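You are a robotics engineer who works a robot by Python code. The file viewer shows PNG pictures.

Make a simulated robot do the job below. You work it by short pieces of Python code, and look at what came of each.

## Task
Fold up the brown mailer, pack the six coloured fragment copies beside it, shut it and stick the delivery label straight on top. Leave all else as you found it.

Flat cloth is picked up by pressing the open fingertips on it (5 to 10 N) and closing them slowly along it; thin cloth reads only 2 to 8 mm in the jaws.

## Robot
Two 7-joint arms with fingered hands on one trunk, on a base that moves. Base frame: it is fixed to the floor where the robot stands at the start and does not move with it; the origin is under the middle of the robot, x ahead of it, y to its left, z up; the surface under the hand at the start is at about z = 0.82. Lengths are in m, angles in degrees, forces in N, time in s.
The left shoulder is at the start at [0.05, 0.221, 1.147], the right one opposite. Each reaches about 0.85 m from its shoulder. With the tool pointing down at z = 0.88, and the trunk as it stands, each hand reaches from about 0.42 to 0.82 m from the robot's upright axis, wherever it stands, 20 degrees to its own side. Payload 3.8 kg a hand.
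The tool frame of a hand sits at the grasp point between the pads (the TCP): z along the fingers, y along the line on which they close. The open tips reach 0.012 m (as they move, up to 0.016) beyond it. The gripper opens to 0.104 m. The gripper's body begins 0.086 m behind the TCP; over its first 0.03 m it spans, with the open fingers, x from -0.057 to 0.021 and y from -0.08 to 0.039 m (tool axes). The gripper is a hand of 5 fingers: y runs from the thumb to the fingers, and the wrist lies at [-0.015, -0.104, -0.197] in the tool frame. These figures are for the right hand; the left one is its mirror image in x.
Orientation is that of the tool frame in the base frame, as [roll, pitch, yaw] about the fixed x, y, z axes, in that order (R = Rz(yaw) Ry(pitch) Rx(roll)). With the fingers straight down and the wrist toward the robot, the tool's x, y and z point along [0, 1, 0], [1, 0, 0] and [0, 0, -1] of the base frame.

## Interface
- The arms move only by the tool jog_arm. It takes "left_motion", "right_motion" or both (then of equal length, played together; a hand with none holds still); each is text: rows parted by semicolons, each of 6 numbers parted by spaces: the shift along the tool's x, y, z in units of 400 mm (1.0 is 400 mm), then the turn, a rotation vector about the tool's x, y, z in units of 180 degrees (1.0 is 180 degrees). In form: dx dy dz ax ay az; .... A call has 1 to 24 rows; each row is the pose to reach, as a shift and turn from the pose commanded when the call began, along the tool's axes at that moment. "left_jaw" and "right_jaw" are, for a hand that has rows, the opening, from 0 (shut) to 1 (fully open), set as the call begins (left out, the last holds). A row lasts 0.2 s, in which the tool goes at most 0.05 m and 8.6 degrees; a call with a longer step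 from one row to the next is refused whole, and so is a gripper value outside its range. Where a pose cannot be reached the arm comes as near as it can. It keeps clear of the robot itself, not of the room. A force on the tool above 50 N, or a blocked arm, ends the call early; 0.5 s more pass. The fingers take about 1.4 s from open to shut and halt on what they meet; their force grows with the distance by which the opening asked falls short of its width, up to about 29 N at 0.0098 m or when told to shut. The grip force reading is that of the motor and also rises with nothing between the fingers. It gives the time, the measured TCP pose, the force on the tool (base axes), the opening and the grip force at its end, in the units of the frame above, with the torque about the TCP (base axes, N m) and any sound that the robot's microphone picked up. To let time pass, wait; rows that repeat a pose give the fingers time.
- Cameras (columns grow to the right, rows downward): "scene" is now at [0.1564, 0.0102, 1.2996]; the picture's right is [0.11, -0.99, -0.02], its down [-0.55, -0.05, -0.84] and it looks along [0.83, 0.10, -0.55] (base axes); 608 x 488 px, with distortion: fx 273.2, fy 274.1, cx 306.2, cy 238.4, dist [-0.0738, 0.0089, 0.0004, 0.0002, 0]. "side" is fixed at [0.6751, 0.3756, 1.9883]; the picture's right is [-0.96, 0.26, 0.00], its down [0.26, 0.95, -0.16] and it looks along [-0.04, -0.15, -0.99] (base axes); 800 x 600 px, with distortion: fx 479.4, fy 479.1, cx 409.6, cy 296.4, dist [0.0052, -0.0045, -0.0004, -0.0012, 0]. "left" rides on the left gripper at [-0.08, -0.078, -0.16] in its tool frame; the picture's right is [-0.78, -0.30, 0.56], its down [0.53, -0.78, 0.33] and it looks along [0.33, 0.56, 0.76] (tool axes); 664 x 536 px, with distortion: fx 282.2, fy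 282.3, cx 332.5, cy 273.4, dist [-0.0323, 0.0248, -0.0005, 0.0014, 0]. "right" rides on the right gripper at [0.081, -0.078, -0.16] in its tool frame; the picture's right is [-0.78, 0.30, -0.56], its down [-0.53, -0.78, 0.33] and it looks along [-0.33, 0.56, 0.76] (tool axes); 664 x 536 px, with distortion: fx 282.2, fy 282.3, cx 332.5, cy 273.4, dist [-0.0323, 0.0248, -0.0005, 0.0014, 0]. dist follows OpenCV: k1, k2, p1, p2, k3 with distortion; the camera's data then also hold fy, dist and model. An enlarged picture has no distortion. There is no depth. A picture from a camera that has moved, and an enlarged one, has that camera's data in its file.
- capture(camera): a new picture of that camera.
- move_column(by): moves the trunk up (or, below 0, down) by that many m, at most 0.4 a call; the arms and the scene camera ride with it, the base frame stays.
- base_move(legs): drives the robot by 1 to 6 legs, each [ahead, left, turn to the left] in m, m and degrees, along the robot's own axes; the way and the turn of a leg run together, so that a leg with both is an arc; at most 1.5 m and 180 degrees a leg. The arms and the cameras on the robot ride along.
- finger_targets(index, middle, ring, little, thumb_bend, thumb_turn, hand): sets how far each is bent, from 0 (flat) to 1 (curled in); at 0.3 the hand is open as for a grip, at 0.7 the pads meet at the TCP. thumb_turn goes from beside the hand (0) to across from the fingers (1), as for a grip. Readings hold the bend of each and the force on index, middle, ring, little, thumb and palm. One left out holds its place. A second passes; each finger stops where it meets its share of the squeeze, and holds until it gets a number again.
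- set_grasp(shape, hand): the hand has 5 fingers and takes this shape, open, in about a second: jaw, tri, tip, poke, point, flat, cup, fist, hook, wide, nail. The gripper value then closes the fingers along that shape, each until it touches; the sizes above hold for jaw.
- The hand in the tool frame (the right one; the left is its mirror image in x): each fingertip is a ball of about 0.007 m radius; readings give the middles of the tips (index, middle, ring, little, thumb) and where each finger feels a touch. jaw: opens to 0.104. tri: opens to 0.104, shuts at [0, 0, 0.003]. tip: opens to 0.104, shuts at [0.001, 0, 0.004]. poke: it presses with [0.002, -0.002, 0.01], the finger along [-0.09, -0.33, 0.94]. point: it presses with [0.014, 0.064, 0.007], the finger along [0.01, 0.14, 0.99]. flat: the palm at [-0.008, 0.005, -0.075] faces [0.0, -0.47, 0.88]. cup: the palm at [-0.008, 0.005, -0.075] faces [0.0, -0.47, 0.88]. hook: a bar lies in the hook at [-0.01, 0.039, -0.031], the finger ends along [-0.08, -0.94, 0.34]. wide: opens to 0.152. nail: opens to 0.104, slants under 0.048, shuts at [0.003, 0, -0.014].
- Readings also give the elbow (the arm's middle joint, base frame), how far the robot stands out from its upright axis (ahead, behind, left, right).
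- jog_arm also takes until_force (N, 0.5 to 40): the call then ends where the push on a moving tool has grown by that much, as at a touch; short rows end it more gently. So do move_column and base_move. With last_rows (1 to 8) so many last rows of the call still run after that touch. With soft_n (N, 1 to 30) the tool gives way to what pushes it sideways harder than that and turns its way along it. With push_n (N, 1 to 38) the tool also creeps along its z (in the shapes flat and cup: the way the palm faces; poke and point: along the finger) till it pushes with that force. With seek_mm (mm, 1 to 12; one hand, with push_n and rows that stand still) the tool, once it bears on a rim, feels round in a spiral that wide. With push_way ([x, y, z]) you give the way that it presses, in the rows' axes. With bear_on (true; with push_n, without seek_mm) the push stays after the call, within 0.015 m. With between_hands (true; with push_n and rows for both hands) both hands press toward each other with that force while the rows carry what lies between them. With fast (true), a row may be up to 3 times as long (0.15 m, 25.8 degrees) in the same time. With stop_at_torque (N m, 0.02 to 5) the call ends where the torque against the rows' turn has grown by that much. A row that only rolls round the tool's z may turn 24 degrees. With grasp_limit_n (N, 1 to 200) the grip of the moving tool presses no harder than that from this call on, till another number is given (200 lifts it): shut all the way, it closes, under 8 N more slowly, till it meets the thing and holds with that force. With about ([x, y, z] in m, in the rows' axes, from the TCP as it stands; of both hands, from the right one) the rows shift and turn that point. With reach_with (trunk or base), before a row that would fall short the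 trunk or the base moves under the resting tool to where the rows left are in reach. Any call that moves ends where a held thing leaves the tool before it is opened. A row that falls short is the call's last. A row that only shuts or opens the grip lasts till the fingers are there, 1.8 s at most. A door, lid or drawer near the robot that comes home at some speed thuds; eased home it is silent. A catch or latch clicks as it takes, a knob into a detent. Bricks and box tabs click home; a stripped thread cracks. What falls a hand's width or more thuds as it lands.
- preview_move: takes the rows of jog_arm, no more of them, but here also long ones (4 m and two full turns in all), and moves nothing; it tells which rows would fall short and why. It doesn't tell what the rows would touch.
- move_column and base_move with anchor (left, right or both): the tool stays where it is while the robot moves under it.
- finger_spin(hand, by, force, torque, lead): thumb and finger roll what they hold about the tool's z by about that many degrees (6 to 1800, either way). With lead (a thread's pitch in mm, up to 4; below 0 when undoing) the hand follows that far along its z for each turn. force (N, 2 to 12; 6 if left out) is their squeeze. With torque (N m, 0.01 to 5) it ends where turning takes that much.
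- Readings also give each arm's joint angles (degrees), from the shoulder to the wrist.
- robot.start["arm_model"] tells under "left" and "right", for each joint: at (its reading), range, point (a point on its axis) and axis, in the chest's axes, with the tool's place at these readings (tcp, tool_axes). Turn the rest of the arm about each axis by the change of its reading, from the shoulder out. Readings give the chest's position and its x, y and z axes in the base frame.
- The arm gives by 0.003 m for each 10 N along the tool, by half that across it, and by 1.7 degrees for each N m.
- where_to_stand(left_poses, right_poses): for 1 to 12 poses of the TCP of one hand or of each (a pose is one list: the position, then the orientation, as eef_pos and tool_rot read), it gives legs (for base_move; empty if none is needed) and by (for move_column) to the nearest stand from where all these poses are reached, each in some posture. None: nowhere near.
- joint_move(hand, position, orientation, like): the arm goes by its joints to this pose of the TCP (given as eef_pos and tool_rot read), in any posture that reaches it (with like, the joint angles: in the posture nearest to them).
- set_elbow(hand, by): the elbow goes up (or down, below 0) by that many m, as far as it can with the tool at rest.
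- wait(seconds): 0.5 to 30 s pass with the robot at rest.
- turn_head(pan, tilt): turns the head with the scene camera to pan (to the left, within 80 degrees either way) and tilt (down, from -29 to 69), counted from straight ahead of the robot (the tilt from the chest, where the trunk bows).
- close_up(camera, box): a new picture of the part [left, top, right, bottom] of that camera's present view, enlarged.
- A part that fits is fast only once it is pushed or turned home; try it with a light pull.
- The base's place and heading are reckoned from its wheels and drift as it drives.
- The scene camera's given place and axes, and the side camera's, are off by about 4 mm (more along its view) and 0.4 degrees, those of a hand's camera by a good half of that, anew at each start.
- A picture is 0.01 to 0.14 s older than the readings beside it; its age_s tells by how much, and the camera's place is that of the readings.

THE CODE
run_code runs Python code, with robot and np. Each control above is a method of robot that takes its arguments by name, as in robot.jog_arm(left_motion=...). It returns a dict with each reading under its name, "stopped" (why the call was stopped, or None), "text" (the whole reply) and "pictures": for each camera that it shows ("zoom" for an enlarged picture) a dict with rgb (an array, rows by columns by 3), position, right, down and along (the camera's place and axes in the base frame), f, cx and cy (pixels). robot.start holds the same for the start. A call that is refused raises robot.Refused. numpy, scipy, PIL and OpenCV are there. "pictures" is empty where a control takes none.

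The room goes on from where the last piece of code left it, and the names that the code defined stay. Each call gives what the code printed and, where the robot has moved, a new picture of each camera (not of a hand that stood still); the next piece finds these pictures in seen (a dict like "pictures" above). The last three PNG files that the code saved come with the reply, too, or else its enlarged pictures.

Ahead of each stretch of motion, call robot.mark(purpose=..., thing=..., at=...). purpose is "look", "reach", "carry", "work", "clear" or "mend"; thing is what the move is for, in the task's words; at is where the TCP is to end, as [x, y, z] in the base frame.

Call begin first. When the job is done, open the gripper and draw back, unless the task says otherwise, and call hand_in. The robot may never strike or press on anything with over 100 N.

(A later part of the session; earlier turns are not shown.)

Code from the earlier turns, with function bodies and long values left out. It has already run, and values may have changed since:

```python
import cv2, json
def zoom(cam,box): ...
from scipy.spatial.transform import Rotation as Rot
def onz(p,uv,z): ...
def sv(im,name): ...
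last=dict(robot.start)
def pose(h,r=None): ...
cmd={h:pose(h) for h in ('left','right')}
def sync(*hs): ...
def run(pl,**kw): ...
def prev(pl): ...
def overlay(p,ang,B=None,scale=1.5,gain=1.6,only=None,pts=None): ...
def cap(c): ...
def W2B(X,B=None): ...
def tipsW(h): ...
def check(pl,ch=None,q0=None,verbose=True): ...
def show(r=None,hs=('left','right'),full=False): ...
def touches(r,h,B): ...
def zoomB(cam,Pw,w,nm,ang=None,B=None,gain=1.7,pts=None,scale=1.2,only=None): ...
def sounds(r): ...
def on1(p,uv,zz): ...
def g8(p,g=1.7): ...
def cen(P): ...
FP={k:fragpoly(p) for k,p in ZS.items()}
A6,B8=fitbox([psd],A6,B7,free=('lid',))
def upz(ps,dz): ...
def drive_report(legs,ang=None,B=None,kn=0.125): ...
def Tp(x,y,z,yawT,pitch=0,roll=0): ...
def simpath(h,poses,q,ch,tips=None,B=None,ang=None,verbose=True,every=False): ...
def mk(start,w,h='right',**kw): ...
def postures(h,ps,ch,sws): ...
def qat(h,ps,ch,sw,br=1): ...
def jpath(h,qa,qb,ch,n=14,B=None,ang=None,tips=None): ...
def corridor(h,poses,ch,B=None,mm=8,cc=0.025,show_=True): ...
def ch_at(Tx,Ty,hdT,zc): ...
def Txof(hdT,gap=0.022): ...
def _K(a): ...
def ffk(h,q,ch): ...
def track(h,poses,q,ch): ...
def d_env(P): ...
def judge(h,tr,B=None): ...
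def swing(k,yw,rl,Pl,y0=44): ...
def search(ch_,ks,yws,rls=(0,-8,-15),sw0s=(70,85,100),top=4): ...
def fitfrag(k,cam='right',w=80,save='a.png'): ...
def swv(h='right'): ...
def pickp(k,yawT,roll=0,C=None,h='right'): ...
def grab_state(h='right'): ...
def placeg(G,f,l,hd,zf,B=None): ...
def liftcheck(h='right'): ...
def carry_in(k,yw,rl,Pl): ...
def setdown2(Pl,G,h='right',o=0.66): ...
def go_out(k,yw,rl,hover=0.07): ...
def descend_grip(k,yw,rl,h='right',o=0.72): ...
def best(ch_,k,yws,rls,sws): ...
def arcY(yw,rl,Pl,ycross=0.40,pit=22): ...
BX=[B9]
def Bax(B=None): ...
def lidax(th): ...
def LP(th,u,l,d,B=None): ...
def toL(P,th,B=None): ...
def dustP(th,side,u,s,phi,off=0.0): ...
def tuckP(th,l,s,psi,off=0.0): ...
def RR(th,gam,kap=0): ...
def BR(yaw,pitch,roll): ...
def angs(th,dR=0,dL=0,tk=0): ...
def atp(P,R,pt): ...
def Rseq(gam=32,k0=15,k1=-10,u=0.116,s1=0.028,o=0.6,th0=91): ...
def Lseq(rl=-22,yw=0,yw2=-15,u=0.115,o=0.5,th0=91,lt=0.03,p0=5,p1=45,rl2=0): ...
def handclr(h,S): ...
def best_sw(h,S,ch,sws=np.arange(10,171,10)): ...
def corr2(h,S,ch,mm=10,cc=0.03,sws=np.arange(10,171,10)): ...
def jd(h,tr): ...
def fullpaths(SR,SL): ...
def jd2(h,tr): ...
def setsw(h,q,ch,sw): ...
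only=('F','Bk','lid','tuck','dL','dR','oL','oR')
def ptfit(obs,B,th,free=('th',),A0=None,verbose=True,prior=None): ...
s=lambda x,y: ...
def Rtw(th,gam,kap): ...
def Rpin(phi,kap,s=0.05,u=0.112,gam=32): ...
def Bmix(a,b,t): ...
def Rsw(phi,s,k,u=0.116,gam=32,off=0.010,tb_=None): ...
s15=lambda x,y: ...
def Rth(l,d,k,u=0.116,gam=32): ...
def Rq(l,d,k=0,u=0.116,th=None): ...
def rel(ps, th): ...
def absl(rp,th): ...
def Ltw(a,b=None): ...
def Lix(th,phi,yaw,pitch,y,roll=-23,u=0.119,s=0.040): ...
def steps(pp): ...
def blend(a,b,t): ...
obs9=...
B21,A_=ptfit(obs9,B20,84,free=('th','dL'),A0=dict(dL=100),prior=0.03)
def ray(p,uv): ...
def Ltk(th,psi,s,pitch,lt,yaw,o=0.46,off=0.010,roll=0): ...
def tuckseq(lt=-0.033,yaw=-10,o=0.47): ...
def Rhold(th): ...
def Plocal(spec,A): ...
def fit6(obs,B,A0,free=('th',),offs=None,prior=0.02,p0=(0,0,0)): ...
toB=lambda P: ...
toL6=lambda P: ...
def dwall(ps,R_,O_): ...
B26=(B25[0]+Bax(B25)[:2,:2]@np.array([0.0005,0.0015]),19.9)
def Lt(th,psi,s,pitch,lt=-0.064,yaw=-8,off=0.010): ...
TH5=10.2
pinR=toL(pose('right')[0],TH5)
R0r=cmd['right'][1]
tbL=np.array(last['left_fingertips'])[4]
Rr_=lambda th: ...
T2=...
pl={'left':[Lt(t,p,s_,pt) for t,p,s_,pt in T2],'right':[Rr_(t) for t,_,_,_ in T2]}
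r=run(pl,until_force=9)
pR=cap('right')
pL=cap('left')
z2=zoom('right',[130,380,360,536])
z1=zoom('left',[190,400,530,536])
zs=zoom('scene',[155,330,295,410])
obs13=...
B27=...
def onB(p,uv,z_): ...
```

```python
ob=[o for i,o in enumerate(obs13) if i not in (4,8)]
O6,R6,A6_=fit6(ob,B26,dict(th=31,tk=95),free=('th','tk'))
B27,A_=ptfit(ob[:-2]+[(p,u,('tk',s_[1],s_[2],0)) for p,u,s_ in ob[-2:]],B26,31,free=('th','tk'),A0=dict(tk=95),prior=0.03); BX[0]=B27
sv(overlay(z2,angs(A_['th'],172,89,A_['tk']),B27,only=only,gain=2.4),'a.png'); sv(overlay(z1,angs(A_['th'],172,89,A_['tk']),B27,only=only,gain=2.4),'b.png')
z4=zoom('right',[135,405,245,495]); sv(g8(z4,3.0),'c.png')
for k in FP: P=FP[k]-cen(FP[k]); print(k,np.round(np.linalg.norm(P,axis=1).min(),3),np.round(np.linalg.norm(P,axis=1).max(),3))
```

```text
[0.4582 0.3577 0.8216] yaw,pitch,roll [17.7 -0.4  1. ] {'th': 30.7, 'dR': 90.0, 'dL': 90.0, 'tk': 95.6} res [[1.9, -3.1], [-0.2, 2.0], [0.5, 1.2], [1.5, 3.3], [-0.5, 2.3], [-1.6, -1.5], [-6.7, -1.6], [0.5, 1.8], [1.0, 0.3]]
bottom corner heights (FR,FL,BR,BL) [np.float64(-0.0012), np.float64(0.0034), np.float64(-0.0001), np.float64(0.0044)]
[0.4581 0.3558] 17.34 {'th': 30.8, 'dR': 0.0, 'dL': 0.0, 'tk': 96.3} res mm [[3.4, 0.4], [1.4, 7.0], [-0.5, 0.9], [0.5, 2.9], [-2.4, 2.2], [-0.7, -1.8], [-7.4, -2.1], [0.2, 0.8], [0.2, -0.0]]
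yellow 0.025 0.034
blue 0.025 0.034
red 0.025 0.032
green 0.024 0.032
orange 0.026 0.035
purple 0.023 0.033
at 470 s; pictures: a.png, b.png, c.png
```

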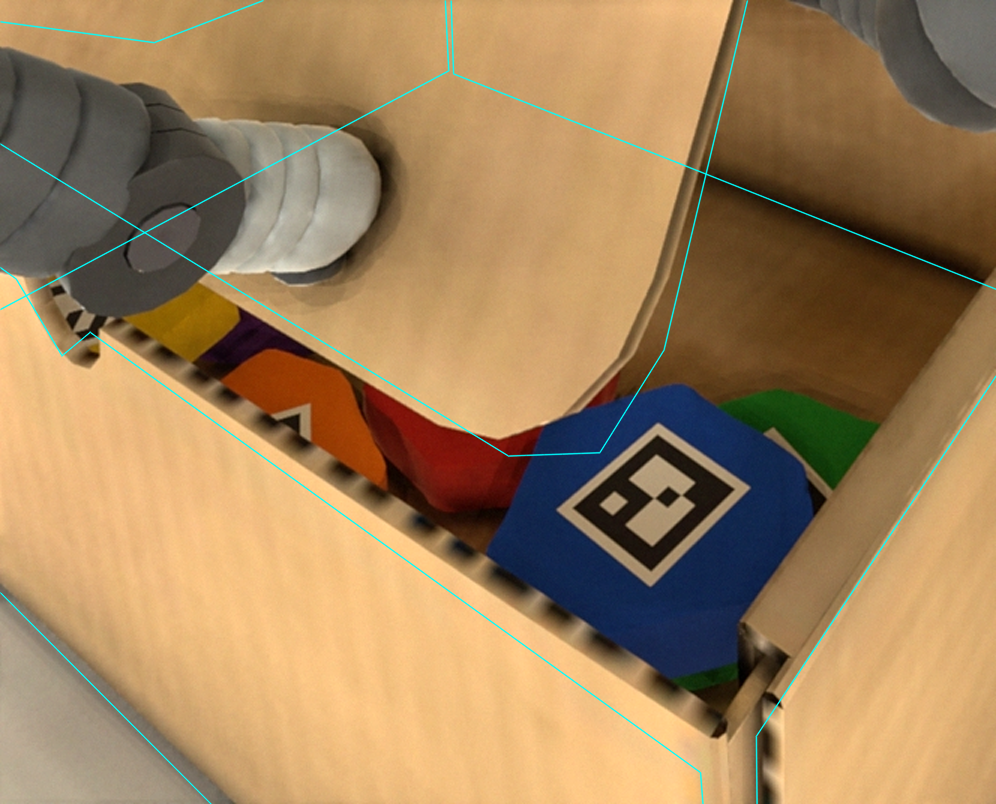

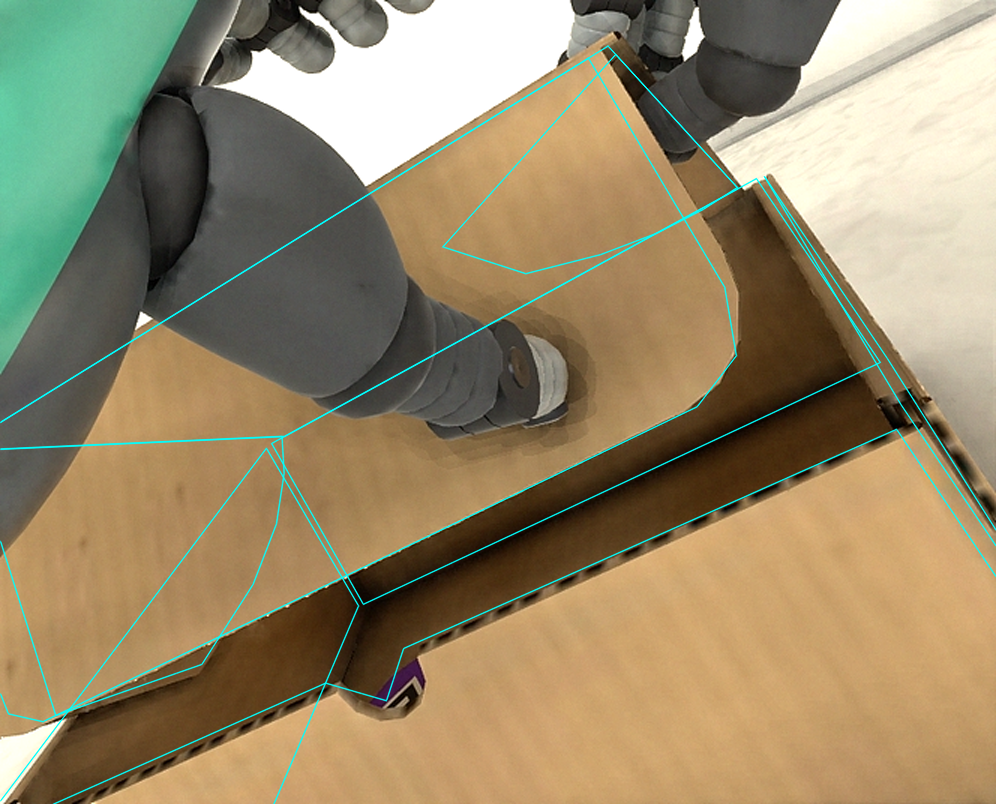

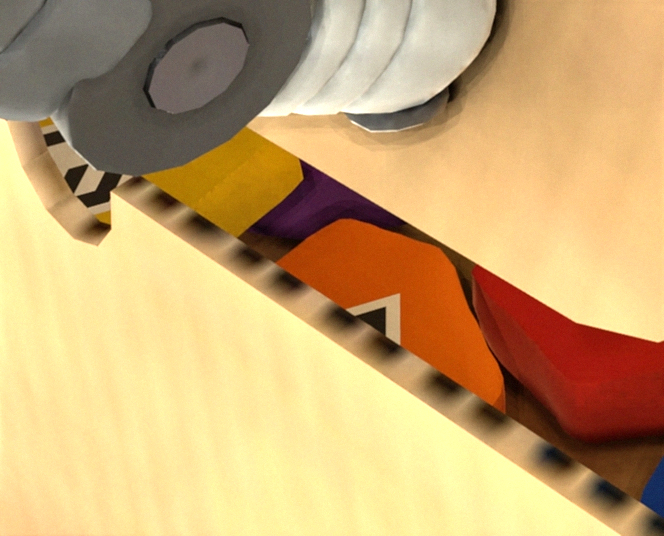

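```python
zo=obs9[0][0]
def outline(p,k,z_,B,smin=110,vmin=15,tol=8):
    hsv=cv2.cvtColor(np.asarray(p['rgb']),cv2.COLOR_RGB2HSV); hue=dict(red=0,orange=11,yellow=24,green=65,blue=110,purple=138)[k]
    dh=np.abs((hsv[...,0].astype(int)-hue+90)%180-90); m=((hsv[...,1]>smin)&(hsv[...,2]>vmin)&(dh<tol)).astype('uint8'); m=cv2.morphologyEx(m,cv2.MORPH_OPEN,np.ones((3,3),'uint8'))
    cs,_=cv2.findContours(m,cv2.RETR_EXTERNAL,cv2.CHAIN_APPROX_NONE); c=max(cs,key=cv2.contourArea); c=cv2.approxPolyDP(cv2.convexHull(c),1.5,True)[:,0]
    return W2B(onz(p,c.astype(float),0.82+z_),B)[:,:2]
Po=outline(zo,'orange',0.024,B21,smin=200,tol=5); Py=outline(zo,'yellow',0.024,B21,smin=200,tol=5)
mk_o=W2B(onz(zo,np.array([(363,313),(392,339),(369,366),(340,340)],float),0.845),B21)[:,:2]
mk_y=W2B(onz(zo,np.array([(254,309),(282,332),(261,357),(233,333)],float),0.845),B21)[:,:2]
print(np.round(Po*1000),np.round(mk_o*1000))
vis=W2B(onz(z4,np.array([(278,263),(330,222),(347,218),(443,250),(503,383),(507,415)],float),0.834),B27)[:,:2]
mv=W2B(onz(z4,np.array([(347,312),(400,294),(400,345)],float),0.834),B27)[:,:2]; print(np.round(vis*1000),np.round(mv*1000))
img=np.full((620,900,3),255,'uint8'); px=lambda P:np.round(np.c_[450-np.array(P)[:,1]*3200,310-np.array(P)[:,0]*3200]).astype('int32')
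cv2.polylines(img,[px([(-0.083,-0.121),(-0.083,0.121),(0.083,0.121),(0.083,-0.121)])],True,(0,0,0),1)
cv2.polylines(img,[px(vis)],False,(255,0,0),2); cv2.polylines(img,[px(mv)],False,(255,0,0),2)
e1=(mv[0]-mv[1]); e2=(mv[2]-mv[1]); 
for i in range(4):
    a=mk_o[(i+1)%4]-mk_o[i]; b=mk_o[i-1]-mk_o[i]
    if np.cross(np.r_[a,0],np.r_[b,0])[2]*np.cross(np.r_[e1,0],np.r_[e2,0])[2]<0: a,b=b,a
    u=lambda v:v/np.linalg.norm(v); an=np.arctan2(*(u(e1)+u(e2))[::-1])-np.arctan2(*(u(a)+u(b))[::-1]); Rm=np.array([[np.cos(an),-np.sin(an)],[np.sin(an),np.cos(an)]])
    Q=(Po-mk_o[i])@Rm.T+mv[1]; d=[abs(cv2.pointPolygonTest((Q*1000).astype('float32'),tuple(map(float,v*1000)),True)) for v in vis]
    print(i,round(np.degrees(an)),'miss',np.round(d,1),'front',Q[:,0].min().round(4)); cv2.polylines(img,[px(Q)],True,[(0,150,0),(0,0,255),(200,150,0),(150,0,150)][i],1)
sv(img,'a.png'); sv(g8(zo,1.8),'b.png')
```

```text
[[ 19.  15.]
 [ 23.  10.]
 [ 20.  -7.]
 [ 11. -21.]
 [  1. -32.]
 [ -8. -34.]
 [-23. -34.]
 [-27. -33.]
 [-29. -29.]
 [-37. -10.]
 [-37.  -4.]
 [-33.   8.]
 [ -8.  20.]
 [ -5.  20.]] [[  8.  -8.]
 [ -9. -22.]
 [-24.  -3.]
 [ -9.  11.]]
[[-42.  45.]
 [-33.  46.]
 [-31.  45.]
 [-27.  26.]
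 [-38.  -4.]
 [-42.  -9.]] [[-42.  27.]
 [-36.  23.]
 [-42.  15.]]
0 -343 miss [2.9 2.  2.2 1.1 0.5 3. ] front -0.0806
1 -252 miss [3.  8.  7.5 3.4 2.8 0.2] front -0.0793
2 -163 miss [5.7 2.4 3.  3.2 4.3 5.9] front -0.0792
3 -74 miss [1.6 9.4 9.8 0.2 4.4 0.3] front -0.0833
at 470 s; pictures: a.png, b.png
```

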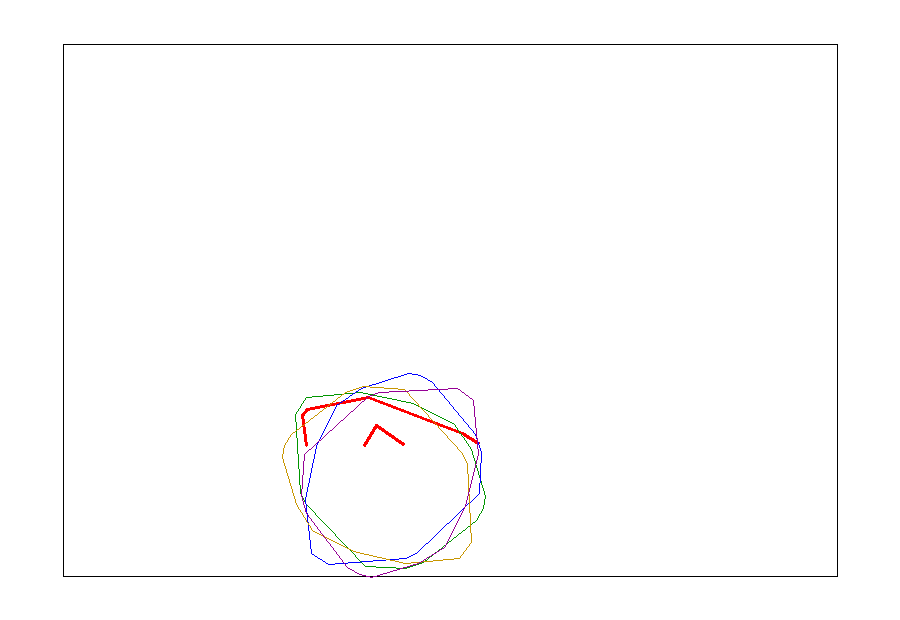

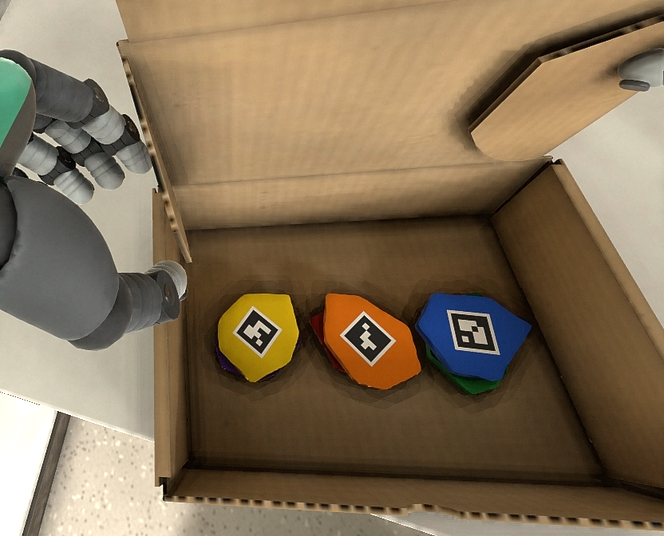

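```python
A6['F']=90.0; B27=(np.array([0.4581,0.3562]),17.5); BX[0]=B27; TH6=30.8; sync()
pinR=toL(pose('right')[0],TH6); R0r=cmd['right'][1]; tl=toL(tipsW('left')[4],TH6); tbL=np.array(last['left_fingertips'])[4]
du,dd=tl[0]-0.164,tl[2]; rho=np.hypot(du,dd); offm=rho*np.sin(np.radians(96.3)-np.arctan2(dd,du)); sm=np.sqrt(rho**2-offm**2); print(pinR.round(4),tl.round(4),'s',round(sm,4),'off',round(offm,4))
RL_=cmd['left'][1]
def Lt2(th,psi,s,dp=0): return atp(tuckP(th,tl[1],s,psi,offm),Rot.from_rotvec(-np.radians(dp)*Bax()[:,1]).as_matrix()@RL_,tbL)
Rr_=lambda th:(LP(th,*pinR),Rot.from_rotvec(np.radians(0.62*(th-TH6))*Bax()[:,1]).as_matrix()@R0r)
T3=[(30.6,100,sm-0.001),(30.2,103.5,sm-0.002),(29.8,105.5,sm-0.0025)]
pl={'left':[Lt2(t,p,s_) for t,p,s_ in T3],'right':[Rr_(t) for t,_,_ in T3]}; print(steps([cmd['left']]+pl['left']))
r=run(pl); show(r); touches(r,'left',B27); touches(r,'right',B27)
z2=zoom('right',[70,260,420,536]); sv(overlay(z2,angs(29.8,172,89,105.5),B27,only=only,gain=2.2),'a.png'); z1=zoom('left',[170,270,560,536]); sv(overlay(z1,angs(29.8,172,89,105.5),B27,only=only,gain=2.4),'b.png')
z3=zoom('side',[430,250,610,420]); sv(g8(z3,1.9),'c.png')
```

```text
[ 0.1189 -0.0948 -0.0049] [ 0.1731 -0.0678  0.056 ] s 0.0547 off 0.0152
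[(0.004, 0.0), (0.004, 0.0), (0.002, 0.0)]
t 471.6 stopped: None {}
  left [0.4206, 0.2705, 0.9823] [120.1, -0.2, 101.8] F [-2.9, 0.6, 1.0] w 0.0821 ff [0.1, 0.0, 0.1, 0.0, 3.1, 0.1] q [34, 30, -82, 95, -66, -66, 110] elbT [0.049, 0.466, 1.099]
  right [0.4757, 0.2611, 0.9683] [122.2, -34.8, 156.5] F [3.0, -0.9, 0.2] w 0.0001 ff [10.1, 6.6, 1.1, 0.1, 17.5, 0.0] q [45, 33, -82, 69, 50, 33, 43] elbT [0.214, -0.209, 1.141]
  >> ['stops so far: 1']
  touch left 4 [-0.0797 -0.0662  0.1134] 3.1
  touch right 0 [-0.02  -0.088  0.15 ] 10.1
  touch right 1 [-0.0014 -0.0971  0.1374] 6.6
  touch right 2 [ 0.0073 -0.1095  0.1331] 1.1
  touch right 4 [-0.0225 -0.0915  0.1439] 17.5
at 472 s; pictures: scene, left, side, a.png, b.png, c.png
```

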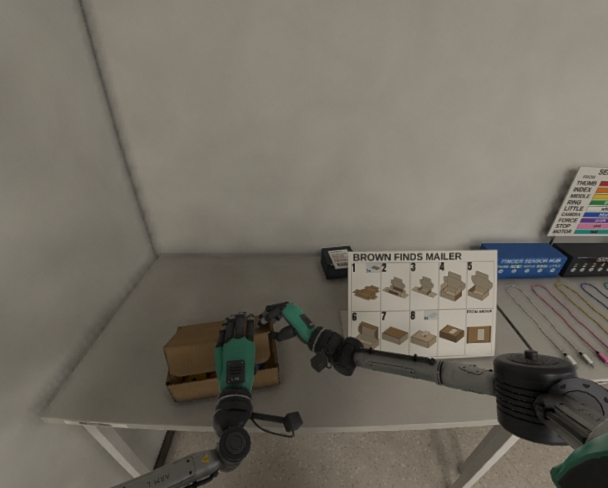

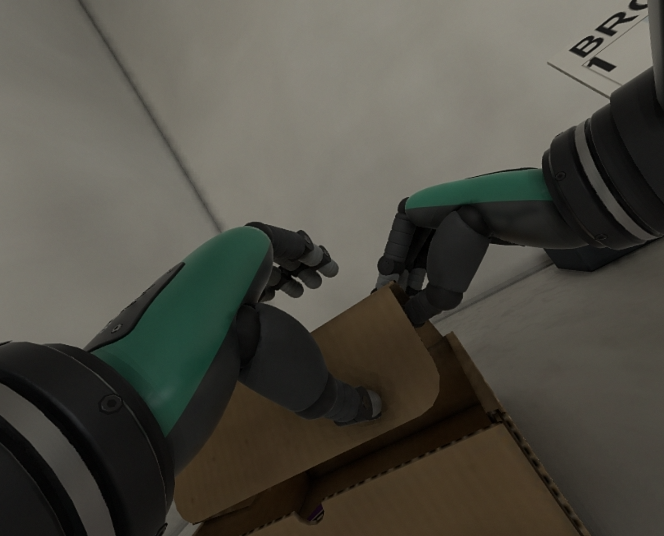

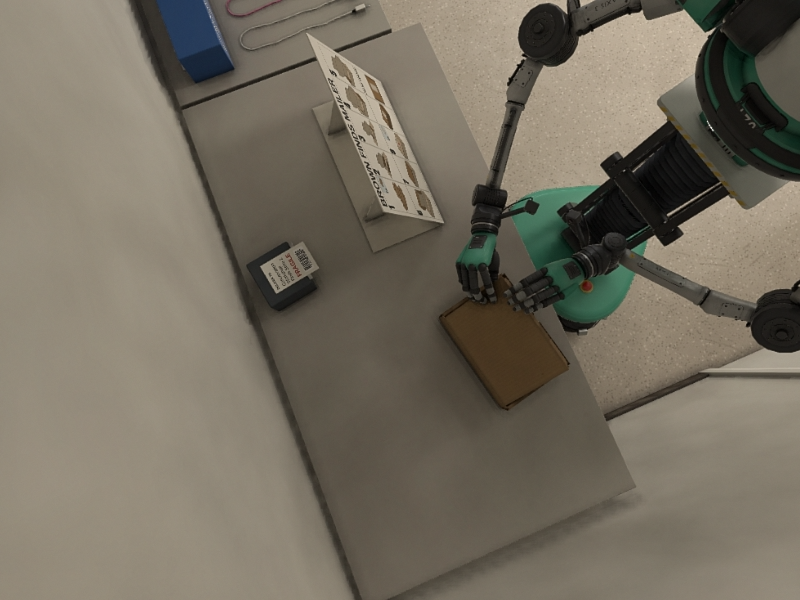

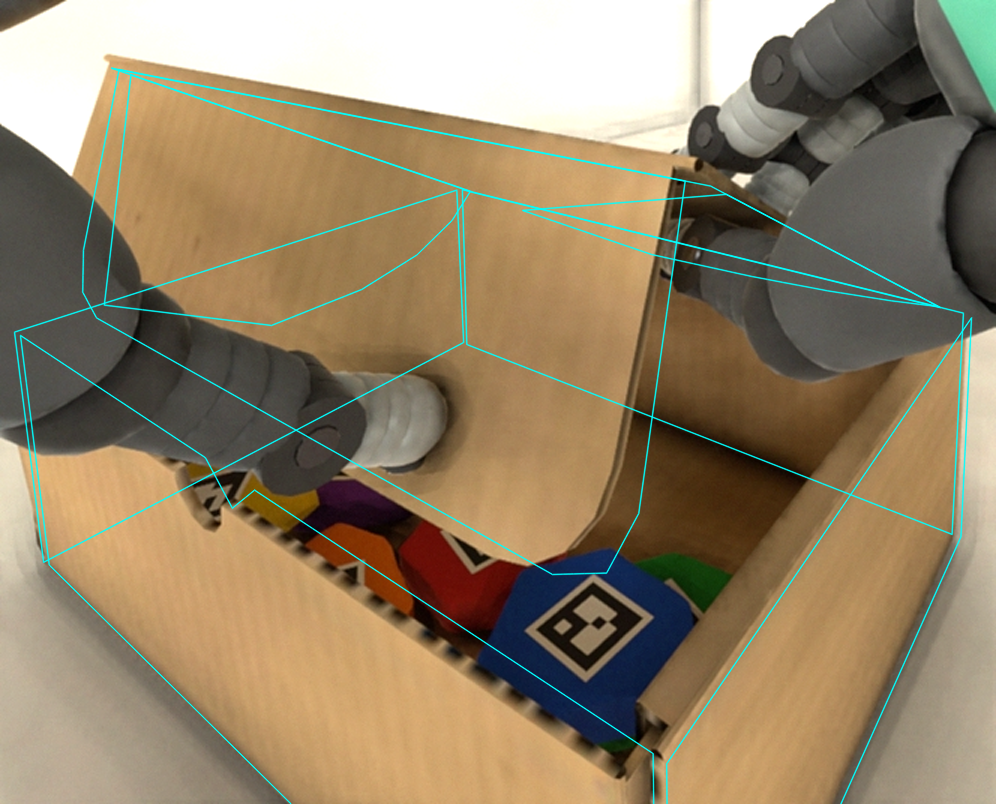

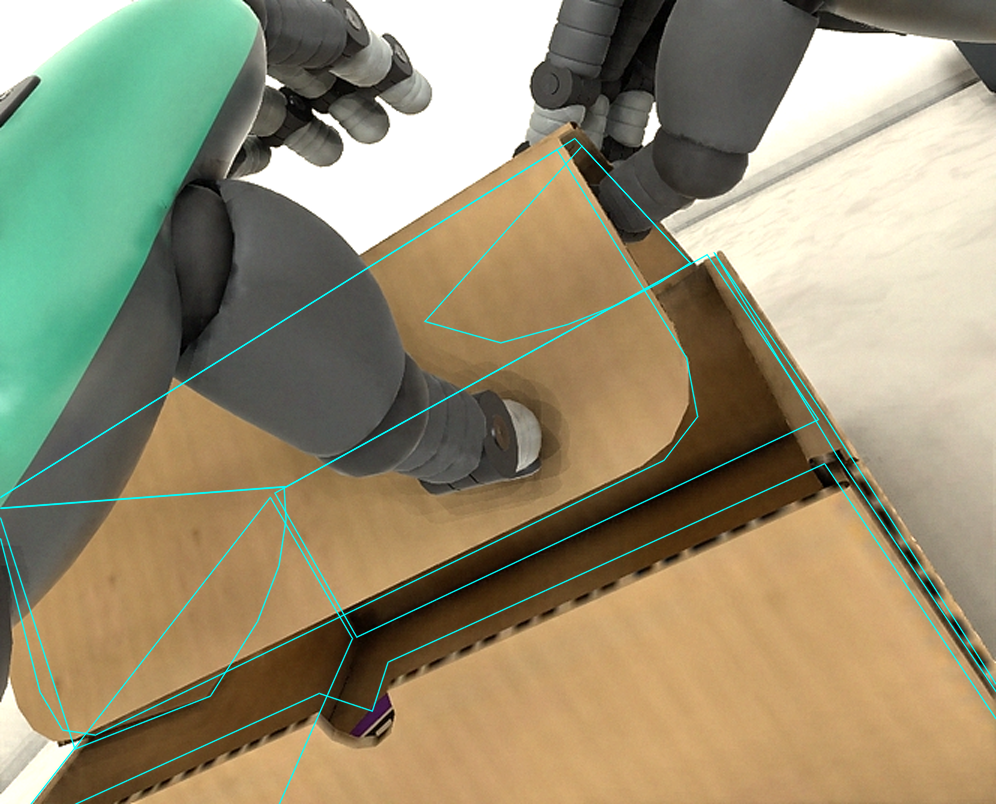

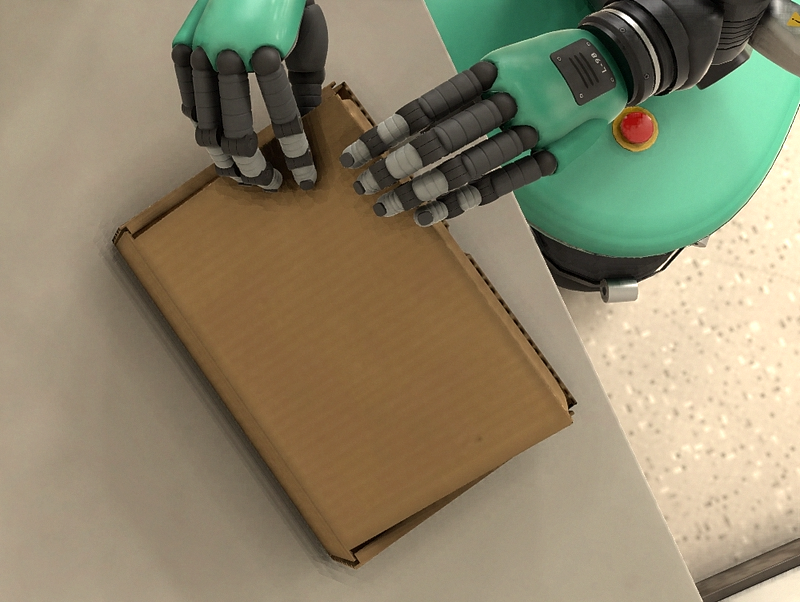

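```python
import inspect
show()
print(B27,BX[0],A6,tl,offm,tbL,sm,pinR,TH6)
A6['F']=88
ang=angs(30.3,172,107,104)
Pc=tuckP(30.3,0.0,0.074,104)
print(np.round(W2B(Pc,BX[0]),4))
zs=zoomB('side',Pc,70,'a.png',None,gain=1.6)
zc=zoomB('scene',Pc,90,'b.png',None,gain=1.6)
pl_=cap('left'); pr_=cap('right')
sv(np.hstack([overlay(pl_,None,scale=1.2),overlay(pr_,None,scale=1.2)]),'c.png')
```

```text
t 471.6 stopped: None {'heard': 'click, click'}
  left [0.4206, 0.2705, 0.9823] [120.1, -0.2, 101.8] F [-2.9, 0.6, 1.0] w 0.0821 ff [0.1, 0.0, 0.1, 0.0, 3.1, 0.1] q [34, 30, -82, 95, -66, -66, 110] elbT [0.049, 0.466, 1.099]
  right [0.4757, 0.2611, 0.9683] [122.2, -34.8, 156.5] F [3.0, -0.9, 0.2] w 0.0001 ff [10.1, 6.6, 1.1, 0.1, 17.5, 0.0] q [45, 33, -82, 69, 50, 33, 43] elbT [0.214, -0.209, 1.141]
  >> ['stops so far: 1']
(array([0.4581, 0.3562]), 17.5) (array([0.4581, 0.3562]), 17.5) {'Bk': 89.0, 'F': 90.0, 'eFL': 90.0, 'eBL': 90.0, 'oL': 90.0, 'iL': 180.0, 'eFR': 90.0, 'eBR': 90.0, 'oR': 90.0, 'iR': 180.0, 'lid': 0} [ 0.17312532 -0.06784888  0.05603294] 0.015218945269160034 [-0.0005 -0.0494  0.0029] 0.054693189547031534 [ 0.11893727 -0.09475712 -0.00490294] 30.8
[-0.0764  0.      0.0947]
at 472 s; pictures: a.png, b.png, c.png
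```

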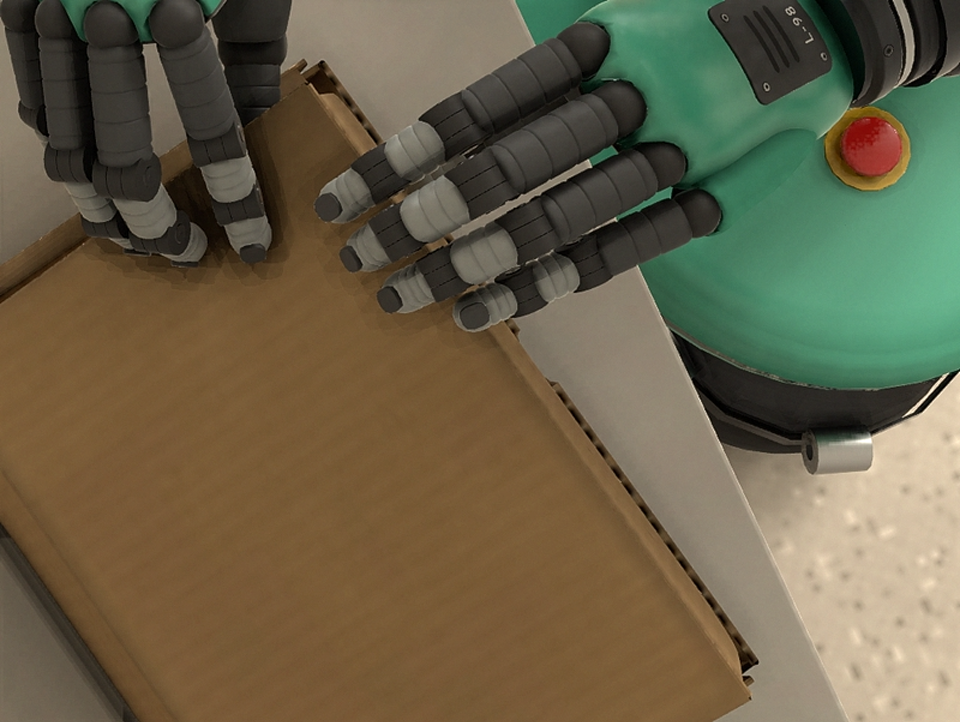

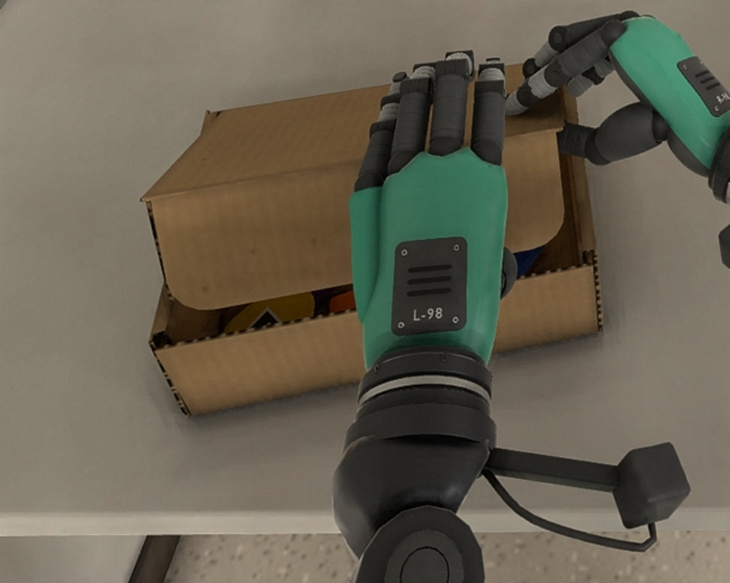

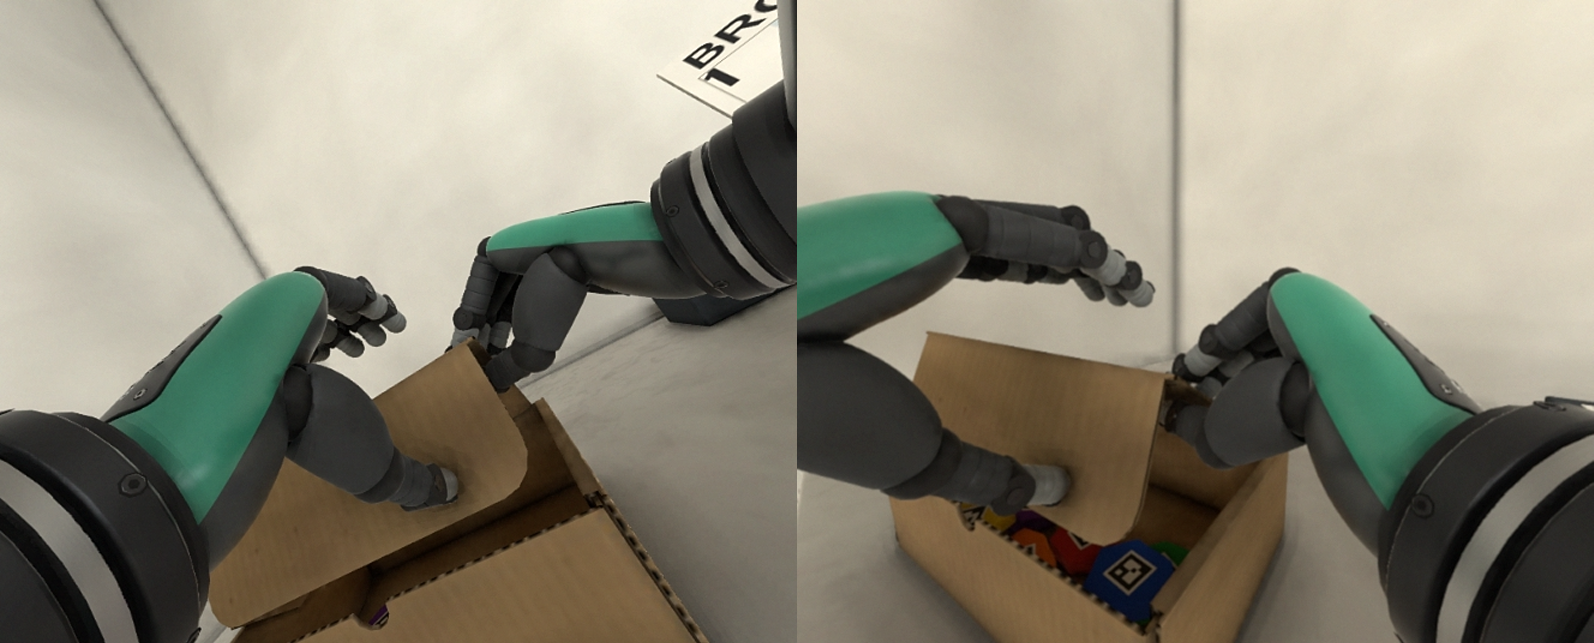

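```python
ang=angs(30.3,172,107,104)
on=('F','lid','tuck','oL','oR','base')
sv(overlay(zs,ang,scale=1.3,only=on),'a.png')
sv(overlay(zc,ang,scale=1.6,only=on),'b.png')
zl=zoom('left',[150,250,600,536]); zr=zoom('right',[50,250,450,536])
sv(np.hstack([cv2.resize(overlay(zl,ang,scale=1.3,only=on),(900,572)),cv2.resize(overlay(zr,ang,scale=1.3,only=on),(800,572))]),'c.png')
print(zl['rgb'].shape,zr['rgb'].shape,zs['rgb'].shape,zc['rgb'].shape)
```

```text
(536, 664, 3) (536, 664, 3) (602, 800, 3) (486, 608, 3)
at 472 s; pictures: a.png, b.png, c.png
```

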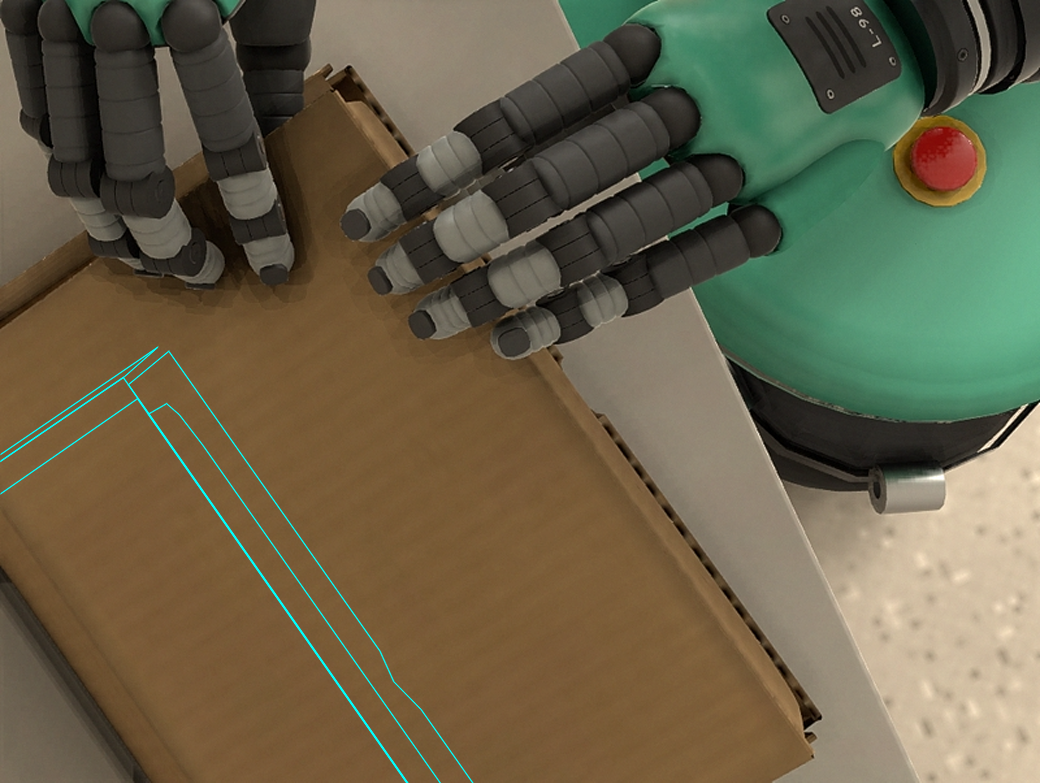

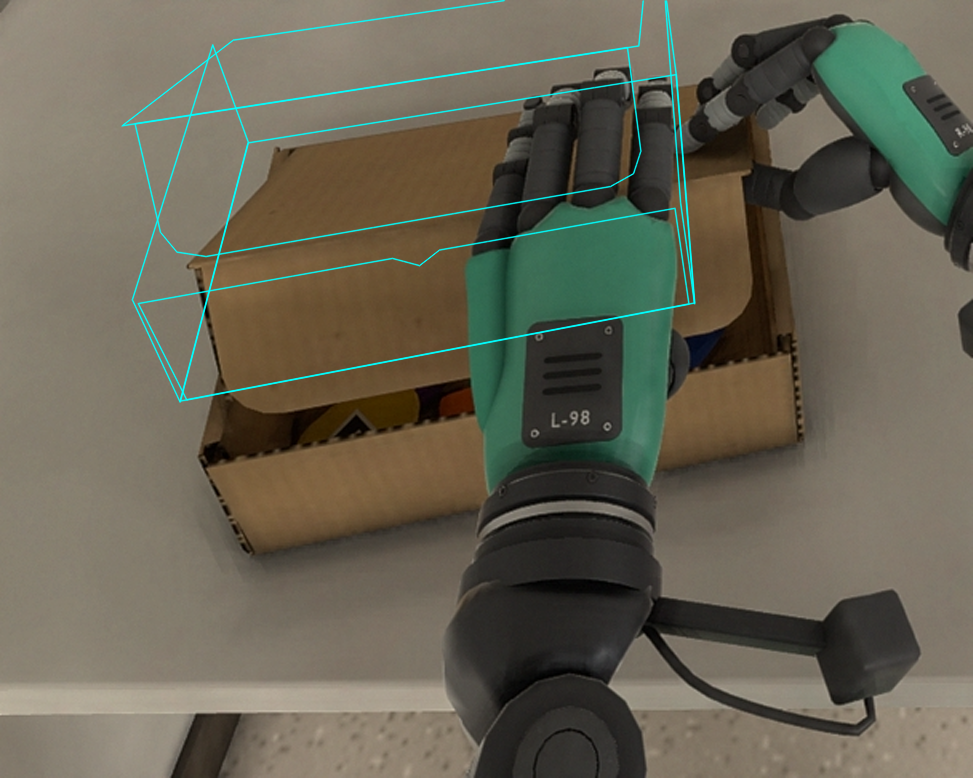

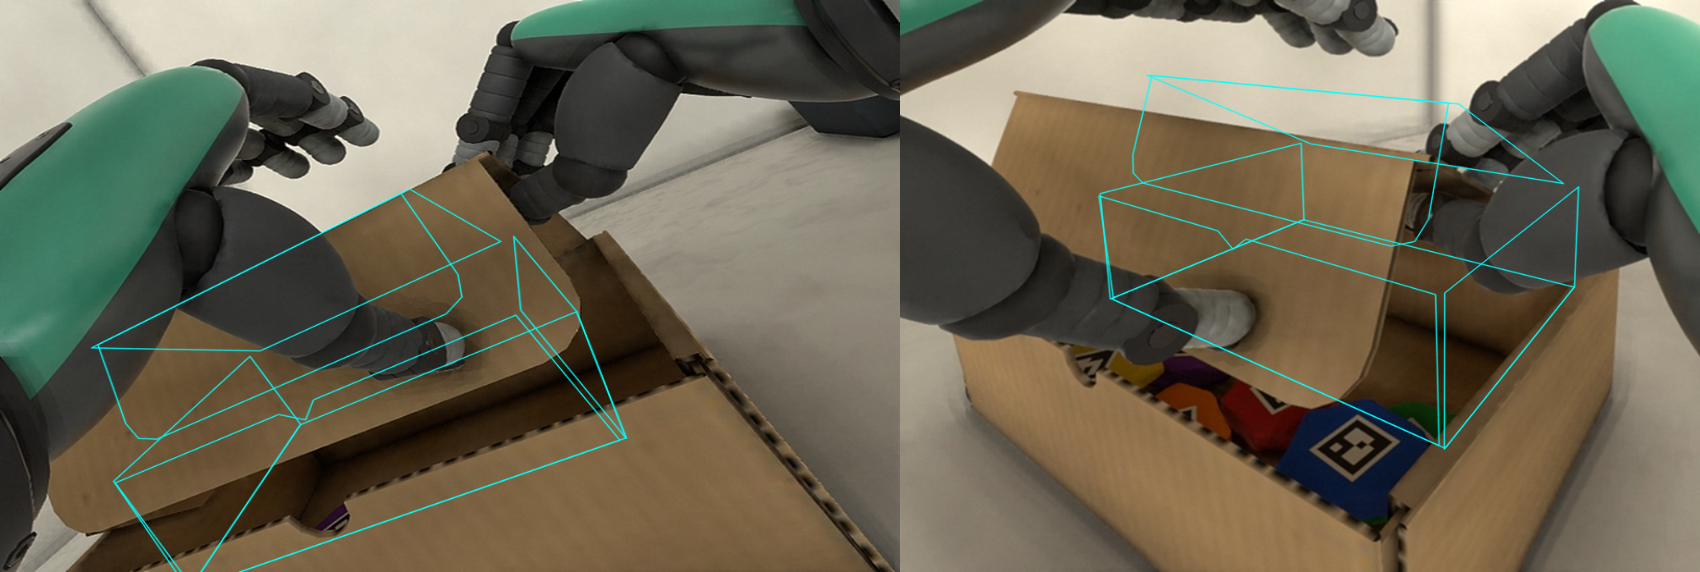

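```python
B=BX[0]
sv(overlay(zs,ang,B,scale=1.3,only=on),'a.png')
sv(overlay(zc,ang,B,scale=1.6,only=on),'b.png')
sv(np.hstack([overlay(zl,ang,B,scale=1.3,only=on),overlay(zr,ang,B,scale=1.3,only=on)]),'c.png')
```

```text
at 472 s; pictures: a.png, b.png, c.png
```

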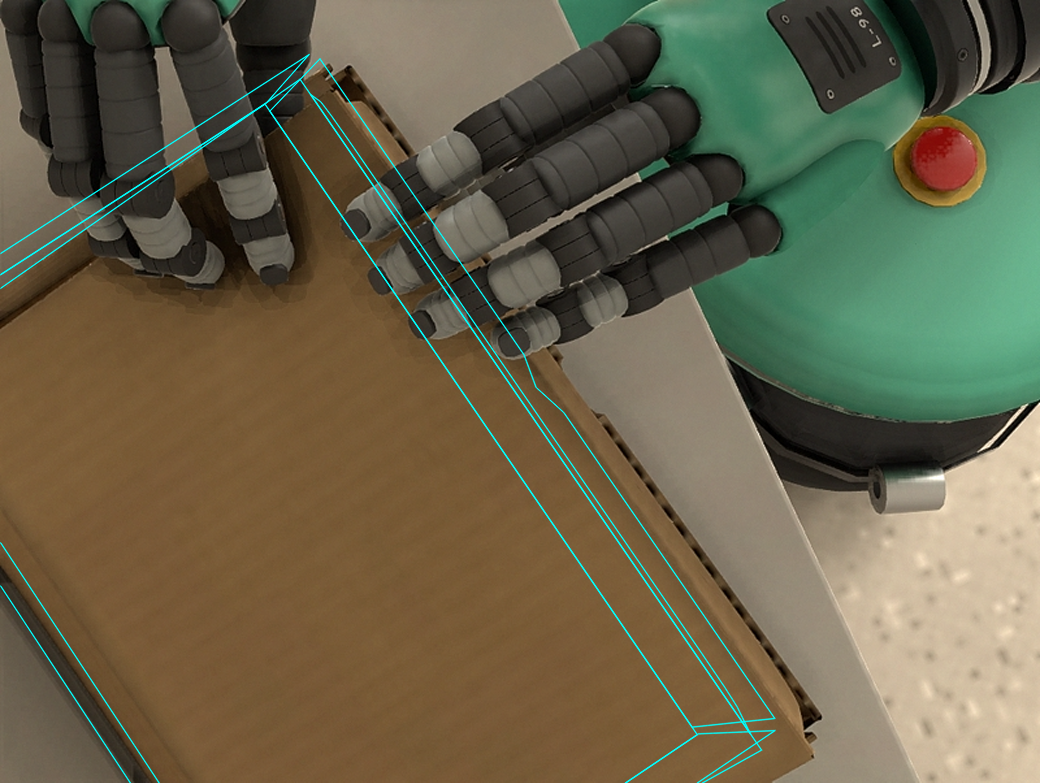

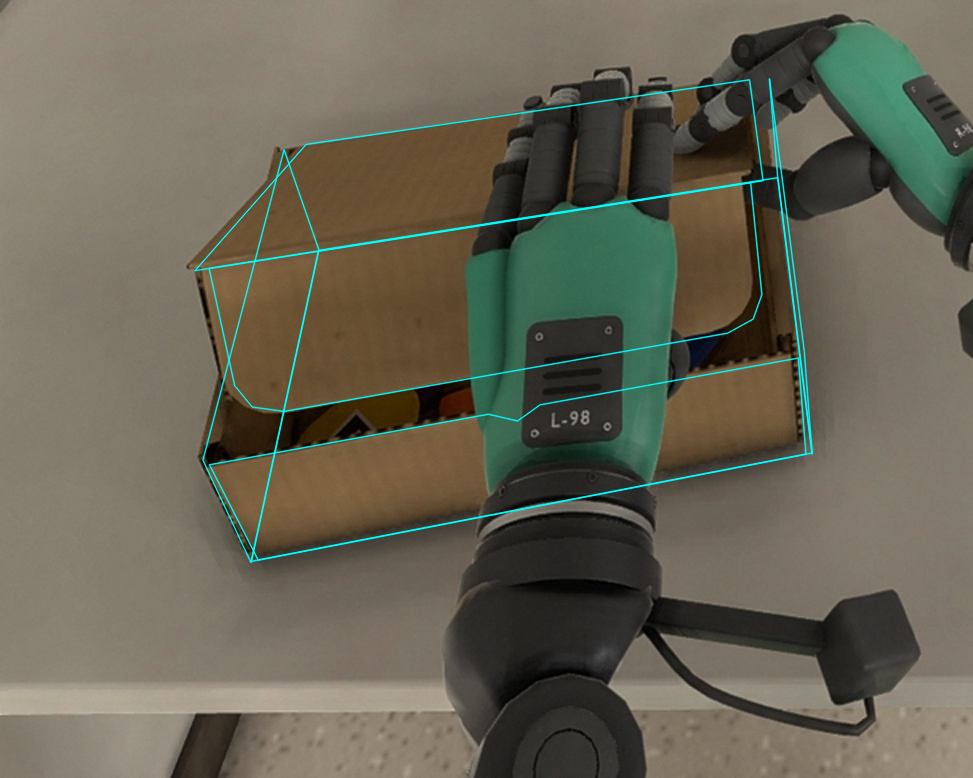

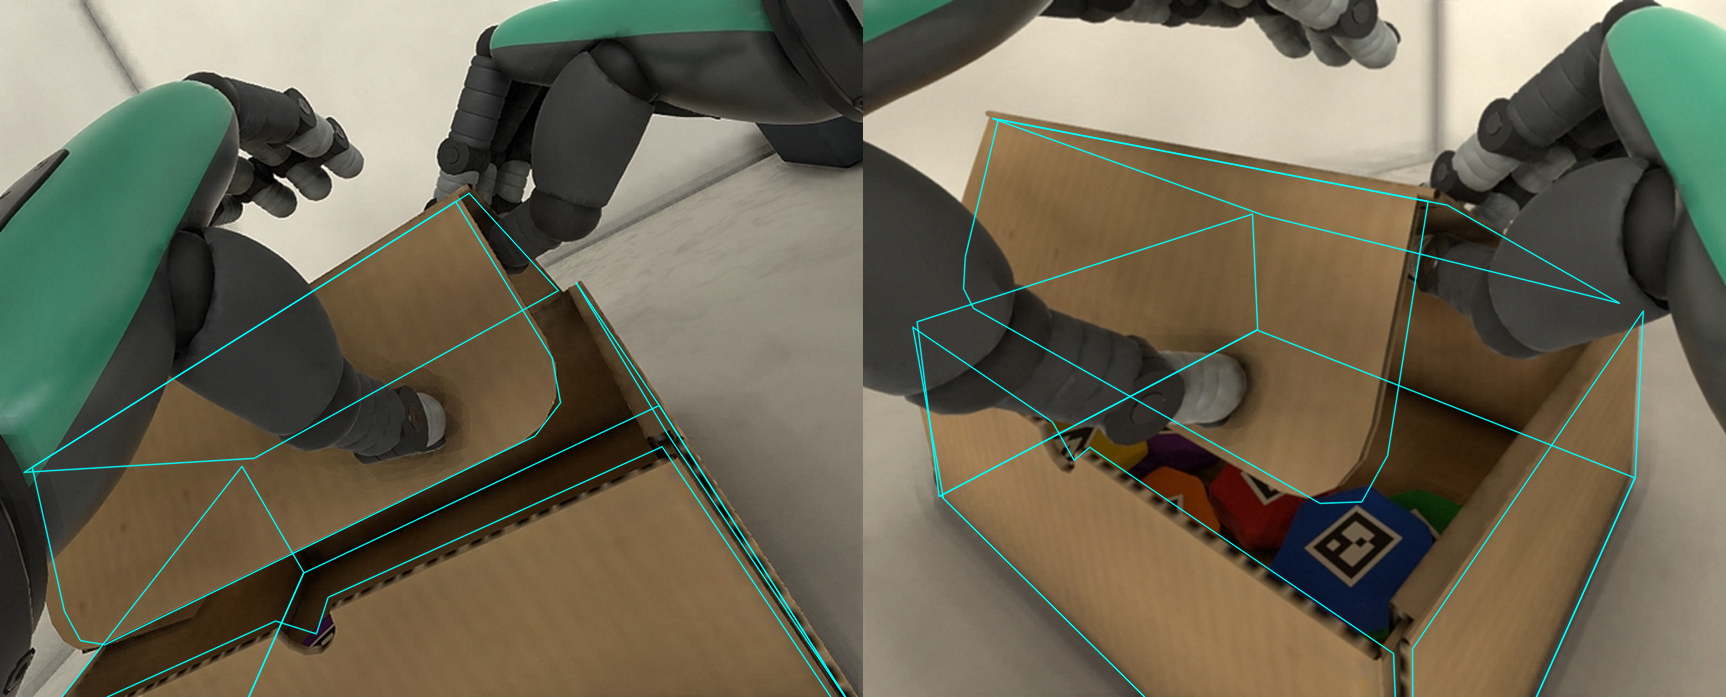

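```python
print(np.round(W2B(tipsW('left'),B)*1000,1)); print(np.round(toL(tipsW('left'),30.3)*1000,1))
print(np.round(W2B(tipsW('right'),B)*1000,1)); print(np.round(toL(tipsW('right'),30.3)*1000,1))
print({k:v for k,v in last.items() if k.startswith('left') })
```

```text
[[-34.1 -79.9 202.1]
 [-33.1 -62.7 202.1]
 [-33.4 -46.2 204.2]
 [-45.3 -29.5 213.1]
 [-83.9 -66.7 117.6]]
[[163.7 -79.9 -42.3]
 [162.8 -62.7 -42.8]
 [164.1 -46.2 -44.5]
 [178.9 -29.5 -46.1]
 [164.1 -66.7  55.8]]
[[ -17.3  -87.5  153.3]
 [   0.   -98.6  141.8]
 [  10.1 -110.3  138.1]
 [   9.3 -128.7  129.6]
 [ -25.3  -91.6  140.4]]
[[ 124.6  -87.5   -8.7]
 [ 103.8  -98.6   -7.4]
 [  93.3 -110.3   -9.3]
 [  89.7 -128.7   -1.6]
 [ 125.   -91.6    6.5]]
{'left_eef_pos': [0.4206, 0.2705, 0.9823], 'left_tool_rot': [120.1, -0.2, 101.8], 'left_wrist_force': [-2.9, 0.6, 1.0], 'left_wrist_torque': [-0.03, 0.22, 0.0], 'left_width': 0.0821, 'left_grasp_force': 0.2, 'left_shape': 'jaw', 'left_bend': [0.38, 0.38, 0.38, 0.38, 0.38, 0.99], 'left_finger forces': [0.1, 0.0, 0.1, 0.0, 3.1, 0.1], 'left_fingertips': [[-0.0065, 0.0486, 0.0045], [0.0107, 0.0482, 0.0039], [0.0271, 0.049, 0.0012], [0.0425, 0.0499, -0.0149], [0.0014, -0.05, 0.0028]], 'left_joint angles': [34.0, 29.5, -82.2, 94.9, -66.4, -66.3, 110.2], 'left_elbow': [-0.0102, 0.468, 1.099], "left joints allow a turn about the tool's z of": [130.0, -130.0], 'left_mean force': [-0.32, 0.69, 0.0], 'left_touch': [None, None, None, None, [0.0023, -0.0516, 0.0085]], 'left hand out of reach, approached as far as the arm can': 'row 1 (row 1: joint 4 at its end (1 is at the shoulder); short by 0.008 m and 2.0 degrees)', 'left_still pressing with': 13}
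at 472 s; pictures: none, as the robot has not moved
```

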